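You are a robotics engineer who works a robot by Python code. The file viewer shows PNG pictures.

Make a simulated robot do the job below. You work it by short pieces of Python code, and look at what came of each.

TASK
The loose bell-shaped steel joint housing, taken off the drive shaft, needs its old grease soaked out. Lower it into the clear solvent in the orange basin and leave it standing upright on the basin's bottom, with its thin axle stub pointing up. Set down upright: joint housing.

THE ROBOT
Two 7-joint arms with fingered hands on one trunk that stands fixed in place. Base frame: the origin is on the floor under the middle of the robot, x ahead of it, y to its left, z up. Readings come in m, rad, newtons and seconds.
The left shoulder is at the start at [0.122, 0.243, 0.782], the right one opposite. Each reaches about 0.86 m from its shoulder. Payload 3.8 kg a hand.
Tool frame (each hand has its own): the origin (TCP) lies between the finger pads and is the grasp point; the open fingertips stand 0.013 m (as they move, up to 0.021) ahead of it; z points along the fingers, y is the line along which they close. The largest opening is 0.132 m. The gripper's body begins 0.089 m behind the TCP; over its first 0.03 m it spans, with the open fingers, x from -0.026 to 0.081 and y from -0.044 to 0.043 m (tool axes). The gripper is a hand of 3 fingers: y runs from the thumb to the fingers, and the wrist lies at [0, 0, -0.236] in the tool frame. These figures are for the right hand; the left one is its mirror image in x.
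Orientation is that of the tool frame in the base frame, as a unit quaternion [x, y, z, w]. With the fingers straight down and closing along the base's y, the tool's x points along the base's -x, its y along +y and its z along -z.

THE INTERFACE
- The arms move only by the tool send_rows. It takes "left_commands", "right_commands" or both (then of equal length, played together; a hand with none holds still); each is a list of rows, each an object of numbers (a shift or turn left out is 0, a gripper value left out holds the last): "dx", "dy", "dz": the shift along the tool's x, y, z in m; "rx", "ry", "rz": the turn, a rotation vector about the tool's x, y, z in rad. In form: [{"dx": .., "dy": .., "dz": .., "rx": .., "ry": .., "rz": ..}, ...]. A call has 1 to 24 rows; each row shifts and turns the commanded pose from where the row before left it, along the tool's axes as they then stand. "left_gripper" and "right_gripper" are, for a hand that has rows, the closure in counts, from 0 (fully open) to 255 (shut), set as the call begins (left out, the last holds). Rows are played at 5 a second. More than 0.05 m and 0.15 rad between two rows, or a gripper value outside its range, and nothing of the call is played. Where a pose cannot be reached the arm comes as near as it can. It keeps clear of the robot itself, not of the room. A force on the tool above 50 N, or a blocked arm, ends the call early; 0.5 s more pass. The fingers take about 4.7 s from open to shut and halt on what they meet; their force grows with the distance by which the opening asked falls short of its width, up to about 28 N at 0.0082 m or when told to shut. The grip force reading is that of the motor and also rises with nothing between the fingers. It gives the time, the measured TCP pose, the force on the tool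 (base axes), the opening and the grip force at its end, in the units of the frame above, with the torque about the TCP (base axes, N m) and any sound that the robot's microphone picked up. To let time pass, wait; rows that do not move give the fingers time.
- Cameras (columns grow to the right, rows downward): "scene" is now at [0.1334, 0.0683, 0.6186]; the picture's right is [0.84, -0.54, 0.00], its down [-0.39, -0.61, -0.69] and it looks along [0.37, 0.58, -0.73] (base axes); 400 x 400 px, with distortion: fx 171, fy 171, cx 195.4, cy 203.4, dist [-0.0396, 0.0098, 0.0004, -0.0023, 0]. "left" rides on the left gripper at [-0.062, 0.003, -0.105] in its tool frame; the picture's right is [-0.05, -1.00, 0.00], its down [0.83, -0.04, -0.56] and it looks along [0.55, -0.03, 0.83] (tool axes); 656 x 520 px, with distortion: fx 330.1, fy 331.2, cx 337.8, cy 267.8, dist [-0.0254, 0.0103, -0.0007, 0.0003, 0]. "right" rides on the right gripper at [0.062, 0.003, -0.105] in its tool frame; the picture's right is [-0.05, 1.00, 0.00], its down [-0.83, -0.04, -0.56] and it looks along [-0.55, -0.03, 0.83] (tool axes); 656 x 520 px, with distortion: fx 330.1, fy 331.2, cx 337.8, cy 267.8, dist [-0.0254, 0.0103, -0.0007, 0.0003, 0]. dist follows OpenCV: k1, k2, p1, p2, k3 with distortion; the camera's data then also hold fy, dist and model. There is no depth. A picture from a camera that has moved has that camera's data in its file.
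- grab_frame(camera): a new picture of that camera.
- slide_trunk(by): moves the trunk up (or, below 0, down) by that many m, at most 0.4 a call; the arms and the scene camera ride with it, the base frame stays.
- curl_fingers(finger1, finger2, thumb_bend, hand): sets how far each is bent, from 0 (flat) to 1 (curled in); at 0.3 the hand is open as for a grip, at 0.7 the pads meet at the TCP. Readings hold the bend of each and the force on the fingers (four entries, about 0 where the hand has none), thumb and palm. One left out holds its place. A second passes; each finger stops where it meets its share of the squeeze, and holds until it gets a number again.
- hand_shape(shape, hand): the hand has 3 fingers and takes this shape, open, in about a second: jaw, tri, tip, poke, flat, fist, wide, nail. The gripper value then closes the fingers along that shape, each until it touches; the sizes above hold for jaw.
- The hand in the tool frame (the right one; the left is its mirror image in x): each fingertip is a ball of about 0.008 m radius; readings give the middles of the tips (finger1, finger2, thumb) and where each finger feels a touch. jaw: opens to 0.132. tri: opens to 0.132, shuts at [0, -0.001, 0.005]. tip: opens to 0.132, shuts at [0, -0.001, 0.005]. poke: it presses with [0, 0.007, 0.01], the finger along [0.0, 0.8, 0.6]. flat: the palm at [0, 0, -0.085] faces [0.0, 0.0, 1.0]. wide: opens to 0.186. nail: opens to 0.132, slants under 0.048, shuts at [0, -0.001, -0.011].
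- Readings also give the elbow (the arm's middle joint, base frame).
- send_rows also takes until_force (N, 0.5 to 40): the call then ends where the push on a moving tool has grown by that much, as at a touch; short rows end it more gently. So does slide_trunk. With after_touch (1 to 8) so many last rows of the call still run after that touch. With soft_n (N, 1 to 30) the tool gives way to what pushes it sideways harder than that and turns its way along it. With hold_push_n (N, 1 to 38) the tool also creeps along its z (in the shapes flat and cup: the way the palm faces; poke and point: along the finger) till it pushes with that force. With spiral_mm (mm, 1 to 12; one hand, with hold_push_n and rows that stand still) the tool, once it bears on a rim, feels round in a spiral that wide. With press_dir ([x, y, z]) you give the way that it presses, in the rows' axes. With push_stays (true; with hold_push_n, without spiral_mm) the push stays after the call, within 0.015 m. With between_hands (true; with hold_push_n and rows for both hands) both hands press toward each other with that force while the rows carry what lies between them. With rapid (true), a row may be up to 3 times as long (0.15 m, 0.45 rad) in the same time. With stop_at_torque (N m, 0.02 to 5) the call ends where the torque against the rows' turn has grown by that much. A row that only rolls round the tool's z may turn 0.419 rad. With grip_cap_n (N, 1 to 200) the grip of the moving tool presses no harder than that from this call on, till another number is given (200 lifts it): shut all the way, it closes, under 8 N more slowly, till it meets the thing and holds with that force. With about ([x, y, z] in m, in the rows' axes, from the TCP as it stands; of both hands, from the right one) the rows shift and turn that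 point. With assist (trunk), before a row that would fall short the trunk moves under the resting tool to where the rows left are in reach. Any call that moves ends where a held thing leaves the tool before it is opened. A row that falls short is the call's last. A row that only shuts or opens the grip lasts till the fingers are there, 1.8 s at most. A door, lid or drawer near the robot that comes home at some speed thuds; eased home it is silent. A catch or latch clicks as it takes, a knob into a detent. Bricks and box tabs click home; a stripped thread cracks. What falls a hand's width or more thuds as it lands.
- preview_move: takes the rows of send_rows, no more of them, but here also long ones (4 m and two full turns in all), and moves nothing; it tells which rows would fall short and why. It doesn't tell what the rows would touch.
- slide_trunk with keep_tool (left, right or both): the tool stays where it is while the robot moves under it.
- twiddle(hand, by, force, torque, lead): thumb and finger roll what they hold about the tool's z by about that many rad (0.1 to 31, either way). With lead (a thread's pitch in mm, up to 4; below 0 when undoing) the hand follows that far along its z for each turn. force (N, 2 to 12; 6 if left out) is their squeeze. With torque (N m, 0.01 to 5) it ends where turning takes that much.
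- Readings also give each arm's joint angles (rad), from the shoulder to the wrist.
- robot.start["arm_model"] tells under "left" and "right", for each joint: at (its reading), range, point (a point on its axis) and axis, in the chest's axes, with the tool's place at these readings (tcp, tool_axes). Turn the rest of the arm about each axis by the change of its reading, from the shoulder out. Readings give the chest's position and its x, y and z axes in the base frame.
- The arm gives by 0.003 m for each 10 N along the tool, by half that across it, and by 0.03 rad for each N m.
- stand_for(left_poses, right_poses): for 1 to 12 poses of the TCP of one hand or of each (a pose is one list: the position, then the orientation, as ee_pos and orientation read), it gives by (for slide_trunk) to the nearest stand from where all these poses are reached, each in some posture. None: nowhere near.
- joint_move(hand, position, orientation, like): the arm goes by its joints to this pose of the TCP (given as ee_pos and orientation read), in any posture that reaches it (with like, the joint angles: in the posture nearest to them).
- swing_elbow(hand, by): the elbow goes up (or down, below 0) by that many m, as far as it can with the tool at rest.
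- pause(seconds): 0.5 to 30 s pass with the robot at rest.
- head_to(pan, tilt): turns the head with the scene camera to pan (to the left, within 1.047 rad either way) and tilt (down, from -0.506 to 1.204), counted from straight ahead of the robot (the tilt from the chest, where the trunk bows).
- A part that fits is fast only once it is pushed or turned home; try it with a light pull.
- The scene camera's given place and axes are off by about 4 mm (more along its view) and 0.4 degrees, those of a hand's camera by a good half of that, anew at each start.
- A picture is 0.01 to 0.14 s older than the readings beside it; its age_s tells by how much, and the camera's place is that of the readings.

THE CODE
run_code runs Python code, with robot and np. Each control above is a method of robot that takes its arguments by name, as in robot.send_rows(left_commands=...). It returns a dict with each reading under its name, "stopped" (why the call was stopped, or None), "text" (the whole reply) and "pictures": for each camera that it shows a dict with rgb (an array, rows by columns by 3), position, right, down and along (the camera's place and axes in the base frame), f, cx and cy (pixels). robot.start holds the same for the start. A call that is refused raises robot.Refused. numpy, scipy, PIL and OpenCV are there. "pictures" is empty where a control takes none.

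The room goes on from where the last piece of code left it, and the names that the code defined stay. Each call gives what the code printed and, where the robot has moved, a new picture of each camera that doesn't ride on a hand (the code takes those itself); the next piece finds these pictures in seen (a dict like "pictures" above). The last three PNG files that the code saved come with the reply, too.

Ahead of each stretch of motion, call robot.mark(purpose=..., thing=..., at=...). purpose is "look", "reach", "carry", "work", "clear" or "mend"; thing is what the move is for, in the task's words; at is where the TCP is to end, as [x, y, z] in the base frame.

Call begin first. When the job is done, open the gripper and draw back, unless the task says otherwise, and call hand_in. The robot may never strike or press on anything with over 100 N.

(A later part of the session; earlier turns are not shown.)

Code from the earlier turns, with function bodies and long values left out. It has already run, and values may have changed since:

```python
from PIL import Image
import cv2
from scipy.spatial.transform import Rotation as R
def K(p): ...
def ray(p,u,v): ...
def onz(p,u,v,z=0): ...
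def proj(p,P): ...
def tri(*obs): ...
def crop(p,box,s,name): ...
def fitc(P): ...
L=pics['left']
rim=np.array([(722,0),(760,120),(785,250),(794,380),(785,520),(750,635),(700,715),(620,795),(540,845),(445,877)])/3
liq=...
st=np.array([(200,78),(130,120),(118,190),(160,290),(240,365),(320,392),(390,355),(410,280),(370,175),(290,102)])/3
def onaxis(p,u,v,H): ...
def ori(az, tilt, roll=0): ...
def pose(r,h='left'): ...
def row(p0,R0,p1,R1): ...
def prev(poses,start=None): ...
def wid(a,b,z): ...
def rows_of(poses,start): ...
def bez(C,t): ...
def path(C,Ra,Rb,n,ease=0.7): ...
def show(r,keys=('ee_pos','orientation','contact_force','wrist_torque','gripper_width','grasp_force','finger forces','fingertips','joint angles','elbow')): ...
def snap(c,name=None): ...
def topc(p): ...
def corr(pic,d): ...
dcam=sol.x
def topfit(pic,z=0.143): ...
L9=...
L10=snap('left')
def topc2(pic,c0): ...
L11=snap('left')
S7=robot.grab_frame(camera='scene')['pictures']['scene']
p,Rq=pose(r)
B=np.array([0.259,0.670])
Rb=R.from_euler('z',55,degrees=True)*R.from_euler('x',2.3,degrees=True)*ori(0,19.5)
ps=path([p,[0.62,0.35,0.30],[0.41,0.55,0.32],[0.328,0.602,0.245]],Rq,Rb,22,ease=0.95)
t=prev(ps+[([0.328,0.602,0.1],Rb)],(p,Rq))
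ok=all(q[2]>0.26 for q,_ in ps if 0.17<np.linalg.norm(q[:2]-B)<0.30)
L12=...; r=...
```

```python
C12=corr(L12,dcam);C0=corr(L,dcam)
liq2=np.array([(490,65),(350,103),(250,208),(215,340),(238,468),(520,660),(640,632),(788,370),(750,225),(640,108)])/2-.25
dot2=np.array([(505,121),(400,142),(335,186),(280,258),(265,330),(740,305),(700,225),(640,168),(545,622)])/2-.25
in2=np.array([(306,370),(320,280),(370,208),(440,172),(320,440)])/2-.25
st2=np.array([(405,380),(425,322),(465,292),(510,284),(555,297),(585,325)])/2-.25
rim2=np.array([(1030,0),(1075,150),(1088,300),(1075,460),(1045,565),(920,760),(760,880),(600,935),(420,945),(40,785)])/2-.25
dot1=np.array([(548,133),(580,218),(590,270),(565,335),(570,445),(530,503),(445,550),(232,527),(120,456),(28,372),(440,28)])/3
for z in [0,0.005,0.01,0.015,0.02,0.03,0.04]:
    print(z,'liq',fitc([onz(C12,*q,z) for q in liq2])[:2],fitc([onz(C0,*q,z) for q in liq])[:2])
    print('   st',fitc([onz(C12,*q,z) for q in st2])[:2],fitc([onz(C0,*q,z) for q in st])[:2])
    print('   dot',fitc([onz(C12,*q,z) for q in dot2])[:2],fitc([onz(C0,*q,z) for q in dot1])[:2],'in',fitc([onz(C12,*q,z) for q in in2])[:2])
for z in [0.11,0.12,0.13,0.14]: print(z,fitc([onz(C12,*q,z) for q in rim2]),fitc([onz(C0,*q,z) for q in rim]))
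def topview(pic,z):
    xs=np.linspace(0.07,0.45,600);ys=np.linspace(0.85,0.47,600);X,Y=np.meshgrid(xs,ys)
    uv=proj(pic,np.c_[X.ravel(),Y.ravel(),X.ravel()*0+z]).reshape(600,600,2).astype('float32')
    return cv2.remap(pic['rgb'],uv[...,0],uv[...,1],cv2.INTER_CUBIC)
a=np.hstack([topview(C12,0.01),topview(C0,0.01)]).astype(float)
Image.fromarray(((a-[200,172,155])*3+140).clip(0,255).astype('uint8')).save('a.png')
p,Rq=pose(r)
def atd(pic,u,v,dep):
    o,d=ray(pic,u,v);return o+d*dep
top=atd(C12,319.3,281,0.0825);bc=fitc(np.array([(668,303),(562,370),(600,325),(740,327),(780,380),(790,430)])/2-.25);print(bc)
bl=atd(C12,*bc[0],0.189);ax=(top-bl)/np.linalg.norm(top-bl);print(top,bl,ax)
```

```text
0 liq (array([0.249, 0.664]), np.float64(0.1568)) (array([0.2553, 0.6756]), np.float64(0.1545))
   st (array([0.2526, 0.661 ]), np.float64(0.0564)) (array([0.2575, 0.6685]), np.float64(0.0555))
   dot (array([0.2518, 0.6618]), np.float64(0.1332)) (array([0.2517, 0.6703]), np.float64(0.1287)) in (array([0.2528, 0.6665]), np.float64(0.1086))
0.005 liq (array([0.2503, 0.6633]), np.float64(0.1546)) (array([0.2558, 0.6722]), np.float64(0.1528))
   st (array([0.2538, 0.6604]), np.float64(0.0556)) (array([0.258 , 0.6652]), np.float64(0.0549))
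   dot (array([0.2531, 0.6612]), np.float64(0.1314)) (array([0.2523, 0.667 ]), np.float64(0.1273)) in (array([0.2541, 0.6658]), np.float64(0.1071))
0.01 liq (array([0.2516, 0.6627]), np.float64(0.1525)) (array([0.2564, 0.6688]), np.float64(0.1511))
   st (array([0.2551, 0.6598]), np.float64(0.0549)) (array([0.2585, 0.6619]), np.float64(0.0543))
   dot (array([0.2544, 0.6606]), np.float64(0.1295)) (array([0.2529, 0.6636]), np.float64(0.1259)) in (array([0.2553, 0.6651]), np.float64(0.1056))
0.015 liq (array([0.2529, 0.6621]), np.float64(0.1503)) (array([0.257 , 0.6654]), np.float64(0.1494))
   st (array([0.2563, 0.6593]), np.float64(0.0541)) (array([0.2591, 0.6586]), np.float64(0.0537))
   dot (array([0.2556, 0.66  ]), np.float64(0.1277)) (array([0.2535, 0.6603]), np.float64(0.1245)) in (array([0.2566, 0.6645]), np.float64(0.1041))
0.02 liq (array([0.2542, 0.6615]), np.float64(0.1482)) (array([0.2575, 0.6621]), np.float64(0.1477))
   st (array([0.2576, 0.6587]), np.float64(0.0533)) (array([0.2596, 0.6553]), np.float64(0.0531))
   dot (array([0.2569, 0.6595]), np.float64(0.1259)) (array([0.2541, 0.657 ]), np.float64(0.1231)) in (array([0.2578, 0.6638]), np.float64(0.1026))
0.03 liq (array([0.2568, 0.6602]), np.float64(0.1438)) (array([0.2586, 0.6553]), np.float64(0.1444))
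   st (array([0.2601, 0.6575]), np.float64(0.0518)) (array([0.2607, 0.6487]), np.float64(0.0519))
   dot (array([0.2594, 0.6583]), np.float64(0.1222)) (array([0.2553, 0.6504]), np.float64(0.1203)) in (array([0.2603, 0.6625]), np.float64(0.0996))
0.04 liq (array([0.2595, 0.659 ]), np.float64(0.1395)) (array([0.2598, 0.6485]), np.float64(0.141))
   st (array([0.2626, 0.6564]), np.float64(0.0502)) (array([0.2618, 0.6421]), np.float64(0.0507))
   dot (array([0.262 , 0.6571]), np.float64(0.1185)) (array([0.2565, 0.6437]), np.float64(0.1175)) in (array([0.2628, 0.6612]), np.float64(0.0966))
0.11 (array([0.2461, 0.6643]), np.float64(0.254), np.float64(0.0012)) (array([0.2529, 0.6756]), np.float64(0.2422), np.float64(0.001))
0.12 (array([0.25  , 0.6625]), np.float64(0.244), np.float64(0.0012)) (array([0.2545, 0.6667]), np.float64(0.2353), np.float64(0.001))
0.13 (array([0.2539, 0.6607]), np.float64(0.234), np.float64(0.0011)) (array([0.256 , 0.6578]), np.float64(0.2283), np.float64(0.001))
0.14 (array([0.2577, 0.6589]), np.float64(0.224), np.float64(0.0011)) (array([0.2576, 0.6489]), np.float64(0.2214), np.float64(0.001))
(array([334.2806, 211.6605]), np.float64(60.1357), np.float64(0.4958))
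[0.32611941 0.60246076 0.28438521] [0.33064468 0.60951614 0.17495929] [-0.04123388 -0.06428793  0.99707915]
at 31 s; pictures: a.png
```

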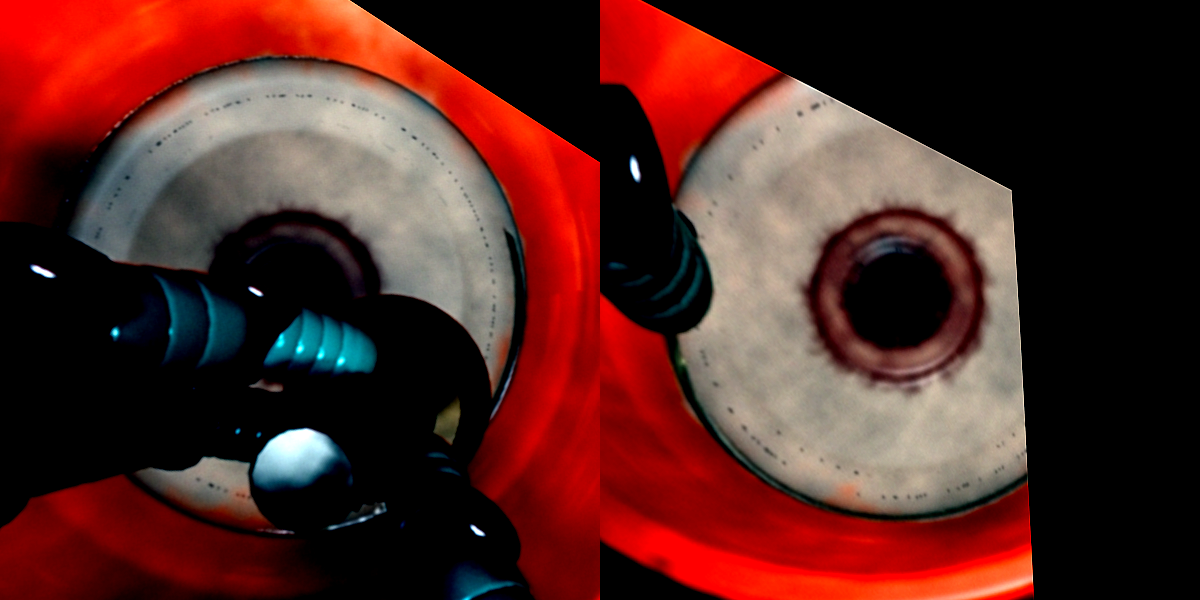

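```python
Rc=R.from_euler('z',55,degrees=True)*R.from_euler('x',2.3,degrees=True)*ori(0,18)
E=np.array([0.253,0.652,0.134])
ps=path([p,[0.262,0.646,0.22],E],Rq,Rc,11,ease=0.9)
t=prev(ps+[(E-[0,0,0.035],Rc)],(p,Rq));print(t)
if t.startswith('every'):
    robot.mark(purpose='carry',thing='joint housing',at=[0.253,0.652,0.112])
    r=robot.send_rows(left_commands=rows_of(ps,(p,Rq)));show(r)
    if r['stopped'] is None and r['left_contact_force'][2]<-5:
        p,Rq=pose(r)
        r=robot.send_rows(left_commands=rows_of([(p-[0,0,0.002*i],Rq) for i in range(1,18)],(p,Rq)),until_force=5);show(r)
    L13=snap('left');S13=robot.grab_frame(camera='scene')['pictures']['scene'];crop(S13,(65,140,165,250),8,'a.png')
```

```text
every row is in reach
stopped None t 33.9
  ee_pos [0.252, 0.6513, 0.1333]
  orientation [-0.452, 0.877, 0.092, 0.131]
  contact_force [-0.3, 0.4, -7.0]
  wrist_torque [-0.03, 0.04, -0.01]
  gripper_width 0.0151
  grasp_force 28.2
  finger forces [13.7, 16.9, 0.1, 0.0, 24.2, 0.0]
  fingertips [[-0.0125, 0.012, 0.0047], [0.0124, 0.015, 0.004], [0.0008, -0.0161, 0.0029]]
  joint angles [0.243, 0.456, 0.728, 1.449, 0.539, -0.984, 1.92]
  elbow [0.0131, 0.3976, 0.4642]
  chest [0.1247, 0.0004, 0.7378] [-0.039, 0.443] right [0.5612, 0.0022, 0.3533]
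stopped stopped in row 15 (left hand): the force on the tool changed by as much as was asked; the commanded pose now lies on the row's line, as far along as the tool got t 37.3
  ee_pos [0.2521, 0.6514, 0.1102]
  orientation [-0.452, 0.878, 0.091, 0.131]
  contact_force [1.2, 0.1, -4.2]
  wrist_torque [-0.04, -0.01, -0.01]
  gripper_width 0.0153
  grasp_force 27.8
  finger forces [15.0, 18.0, 0.0, 0.0, 25.6, 0.1]
  fingertips [[-0.0125, 0.012, 0.0047], [0.0126, 0.0142, 0.0051], [0.0008, -0.0161, 0.0029]]
  joint angles [0.283, 0.454, 0.714, 1.354, 0.531, -0.923, 1.892]
  elbow [0.0252, 0.3972, 0.4592]
  chest [0.1246, 0.0002, 0.7378] [-0.04, 0.442] right [0.5611, 0.0021, 0.3534]
at 37 s; pictures: scene, left.png, a.png
```

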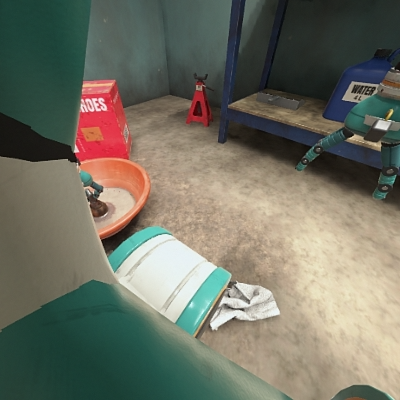

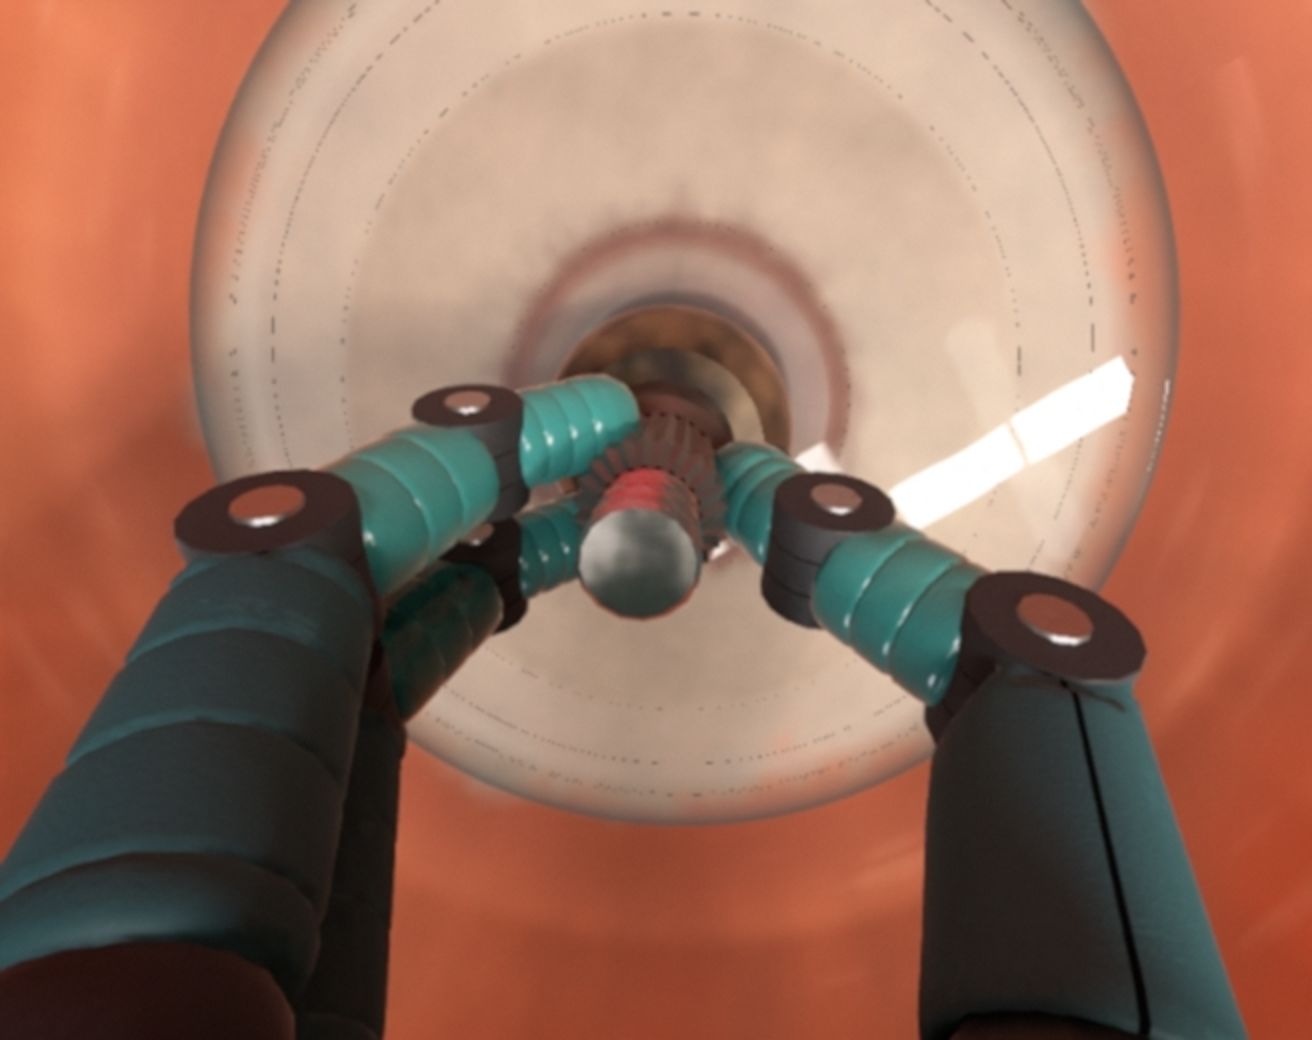

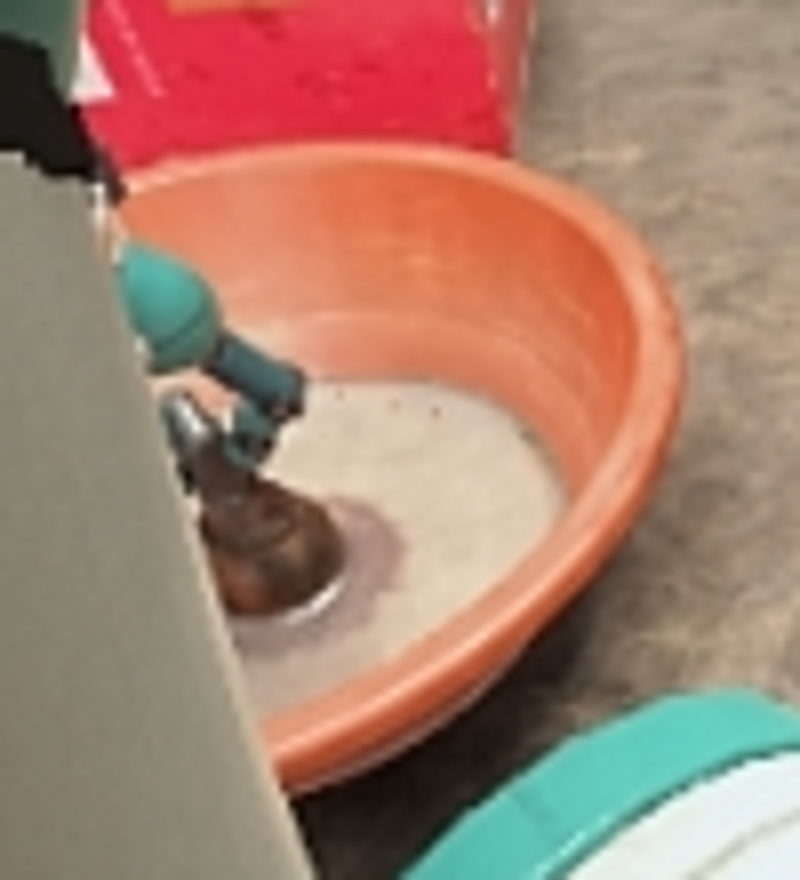

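```python
p,Rq=pose(r)
robot.mark(purpose='clear',thing='joint housing',at=[0.30,0.56,0.30])
r=robot.send_rows(left_commands=rows_of([(p-[0,0,0.002],Rq)]*7,(p,Rq)),left_gripper=135);show(r)
L14=snap('left');S14=robot.grab_frame(camera='scene')['pictures']['scene'];crop(S14,(65,140,165,250),8,'a.png')
```

```text
stopped None t 39.4
  ee_pos [0.251, 0.6517, 0.1064]
  orientation [-0.452, 0.877, 0.092, 0.131]
  contact_force [0.9, 0.0, -0.2]
  wrist_torque [0.0, -0.01, -0.02]
  gripper_width 0.0619
  grasp_force 0.1
  finger forces [0.0, 0.0, 0.0, 0.0, 0.1, 0.1]
  fingertips [[-0.0118, 0.0389, 0.0054], [0.0124, 0.0392, 0.0053], [-0.0003, -0.0395, 0.0041]]
  joint angles [0.288, 0.454, 0.712, 1.342, 0.529, -0.913, 1.888]
  elbow [0.0235, 0.397, 0.458]
  chest [0.1245, -0.0, 0.7379] [-0.04, 0.442] right [0.5611, 0.002, 0.3534]
at 39 s; pictures: scene, left.png, a.png
```

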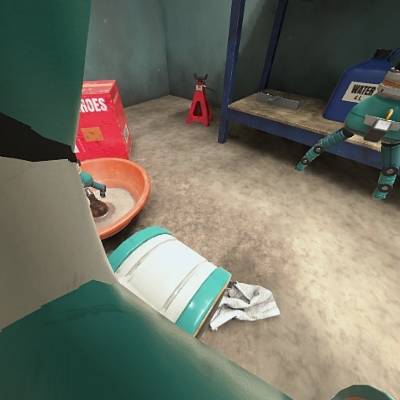

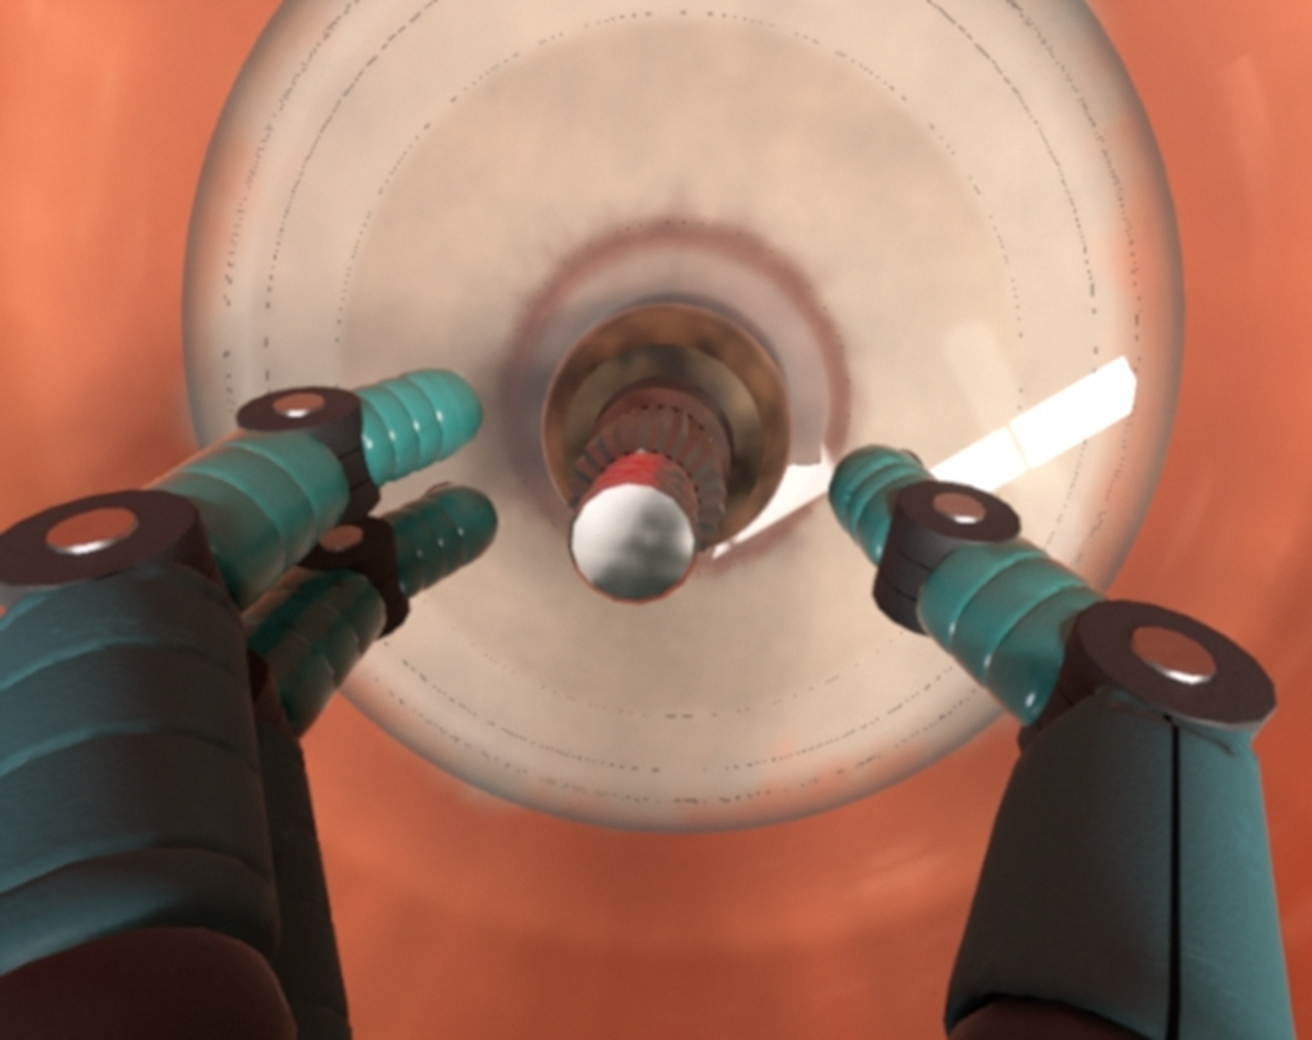

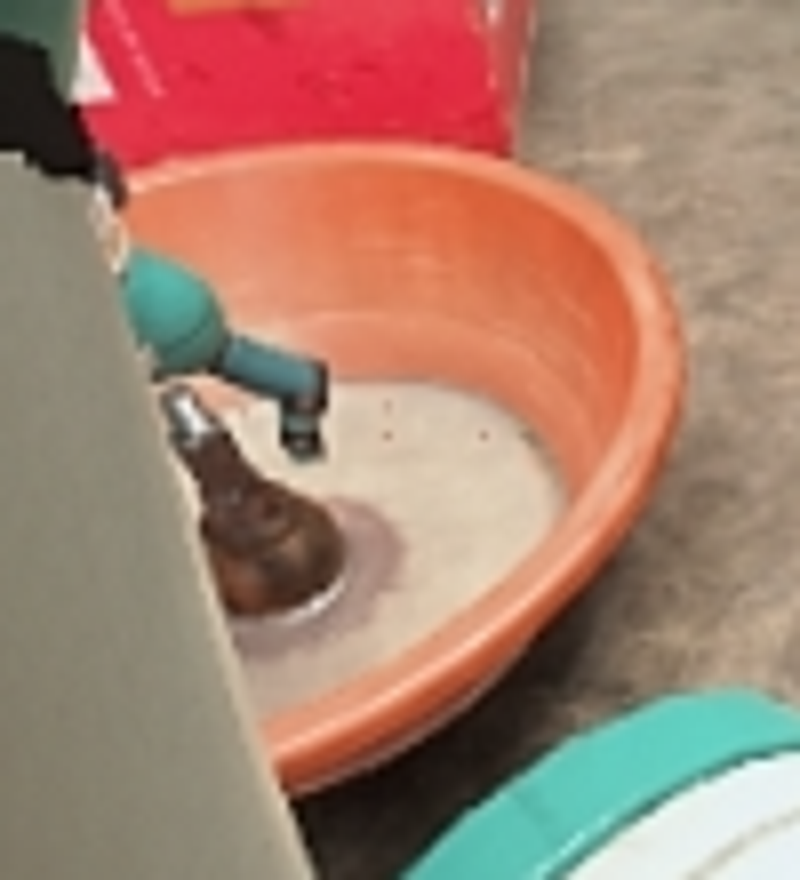

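```python
C14=corr(L14,dcam)
print(onz(C14,632/2-.25,541/2-.25,0.148),fitc([onz(C14,*q,0.041) for q in np.array([(667,302),(542,428),(791,425),(580,338),(755,338),(760,505)])/2-.25]))
p,Rq=pose(r)
ps=path([p,p+[-0.005,-0.01,0.15],[0.30,0.56,0.30]],Rq,ori(50,18),10)
t=prev(ps,(p,Rq));print(t)
if t.startswith('every'):
    r=robot.send_rows(left_commands=rows_of(ps,(p,Rq)),left_gripper=0);show(r)
    L15=snap('left');S15=robot.grab_frame(camera='scene')['pictures']['scene'];crop(S15,(65,120,175,250),8,'a.png')
```

```text
[0.25356467 0.65642394 0.148     ] (array([0.2539, 0.6577]), np.float64(0.0341), np.float64(0.0004))
every row is in reach
stopped None t 41.8
  ee_pos [0.3016, 0.5609, 0.3042]
  orientation [-0.419, 0.894, 0.067, 0.144]
  contact_force [-0.4, -0.2, -0.6]
  wrist_torque [0.02, 0.0, -0.02]
  gripper_width 0.1309
  grasp_force 0.0
  finger forces [0.0, 0.1, 0.0, 0.0, 0.1, 0.0]
  fingertips [[-0.012, 0.0738, 0.0053], [0.0115, 0.0737, 0.005], [0.0001, -0.0753, 0.0048]]
  joint angles [0.098, 0.469, 0.789, 2.162, 0.609, -1.484, 2.176]
  elbow [-0.0294, 0.4075, 0.4982]
  chest [0.1247, -0.0, 0.7372] [-0.04, 0.442] right [0.5611, 0.002, 0.3535]
at 42 s; pictures: scene, left.png, a.png
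```

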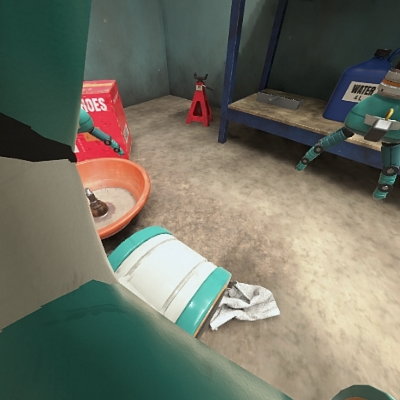

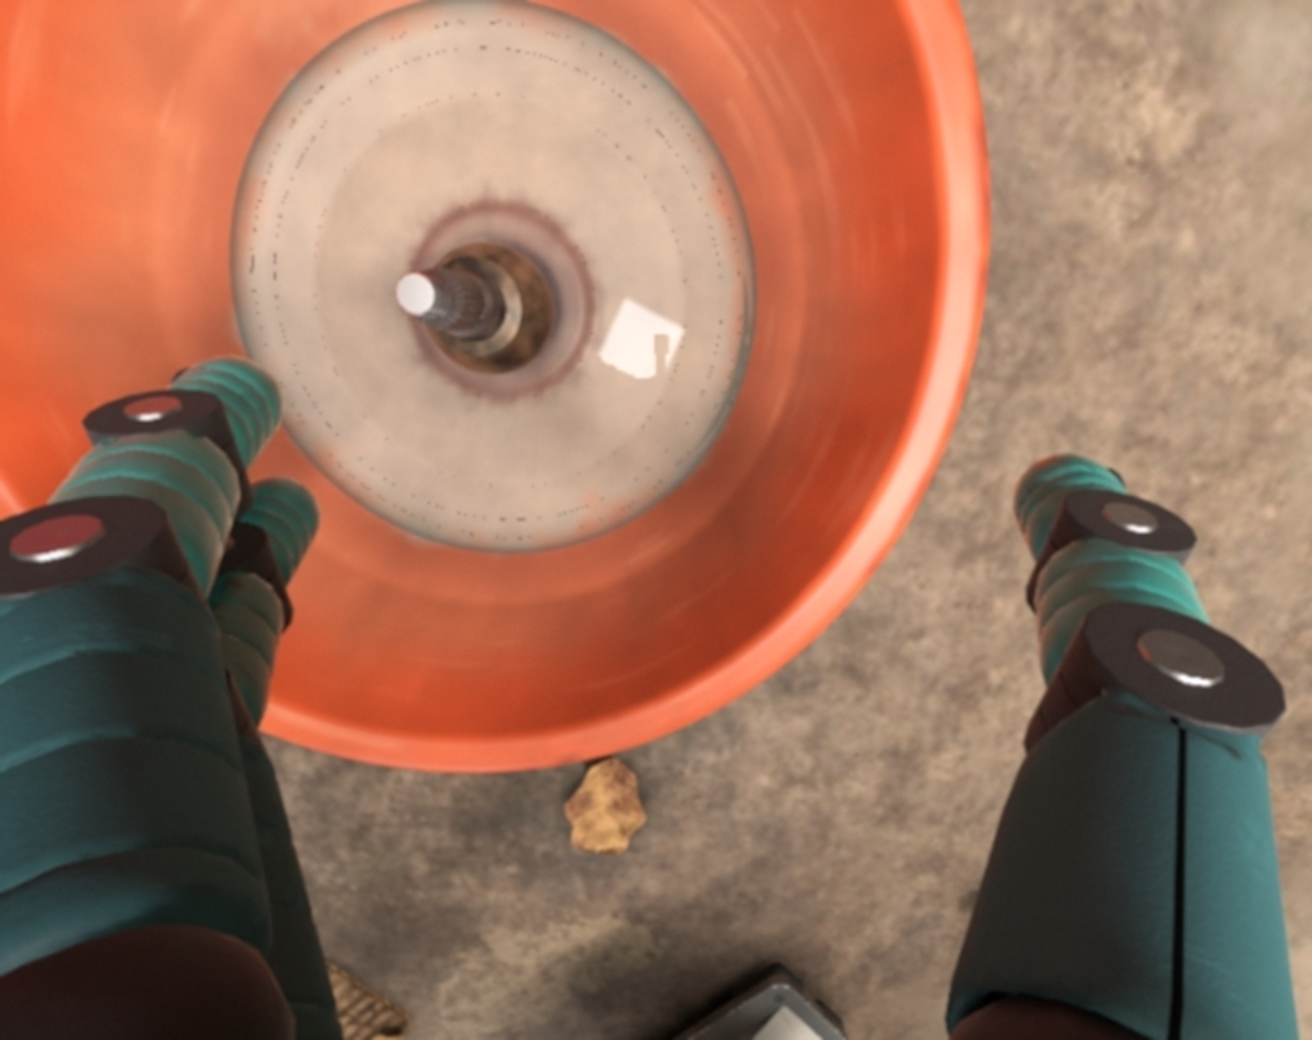

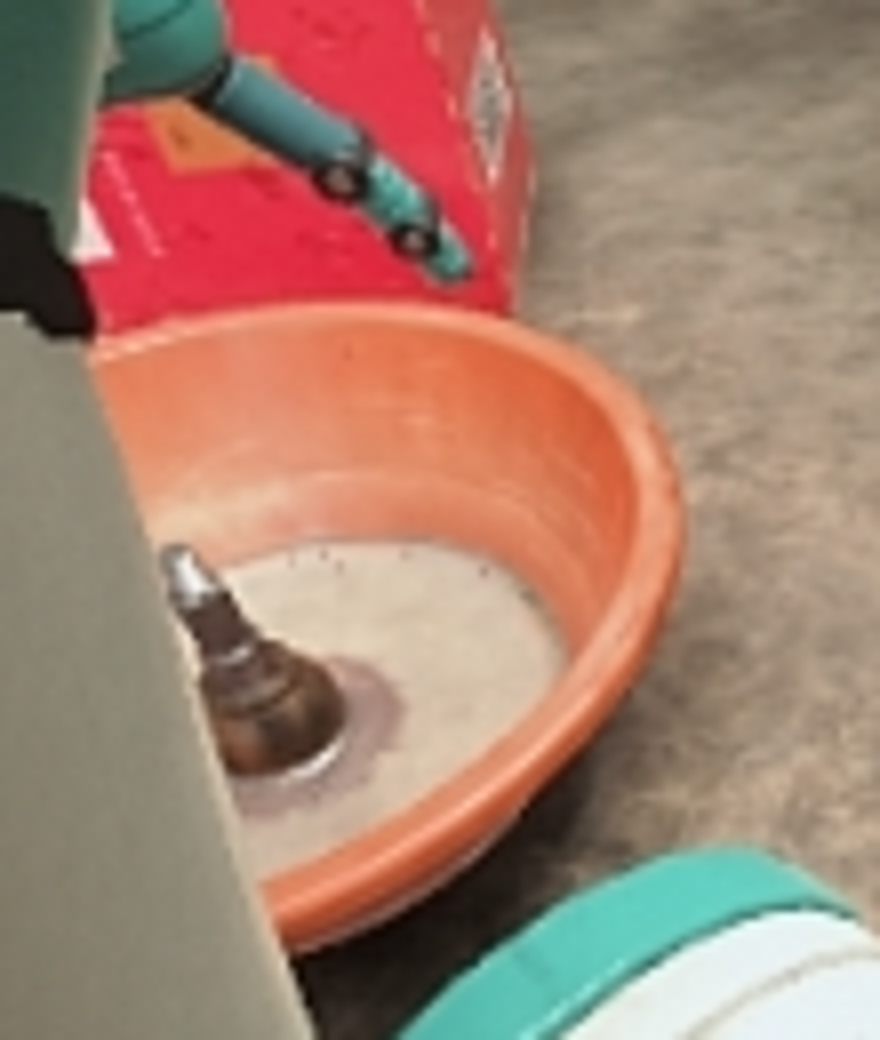

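Request:
hand_in()

```text
Handed in.
```

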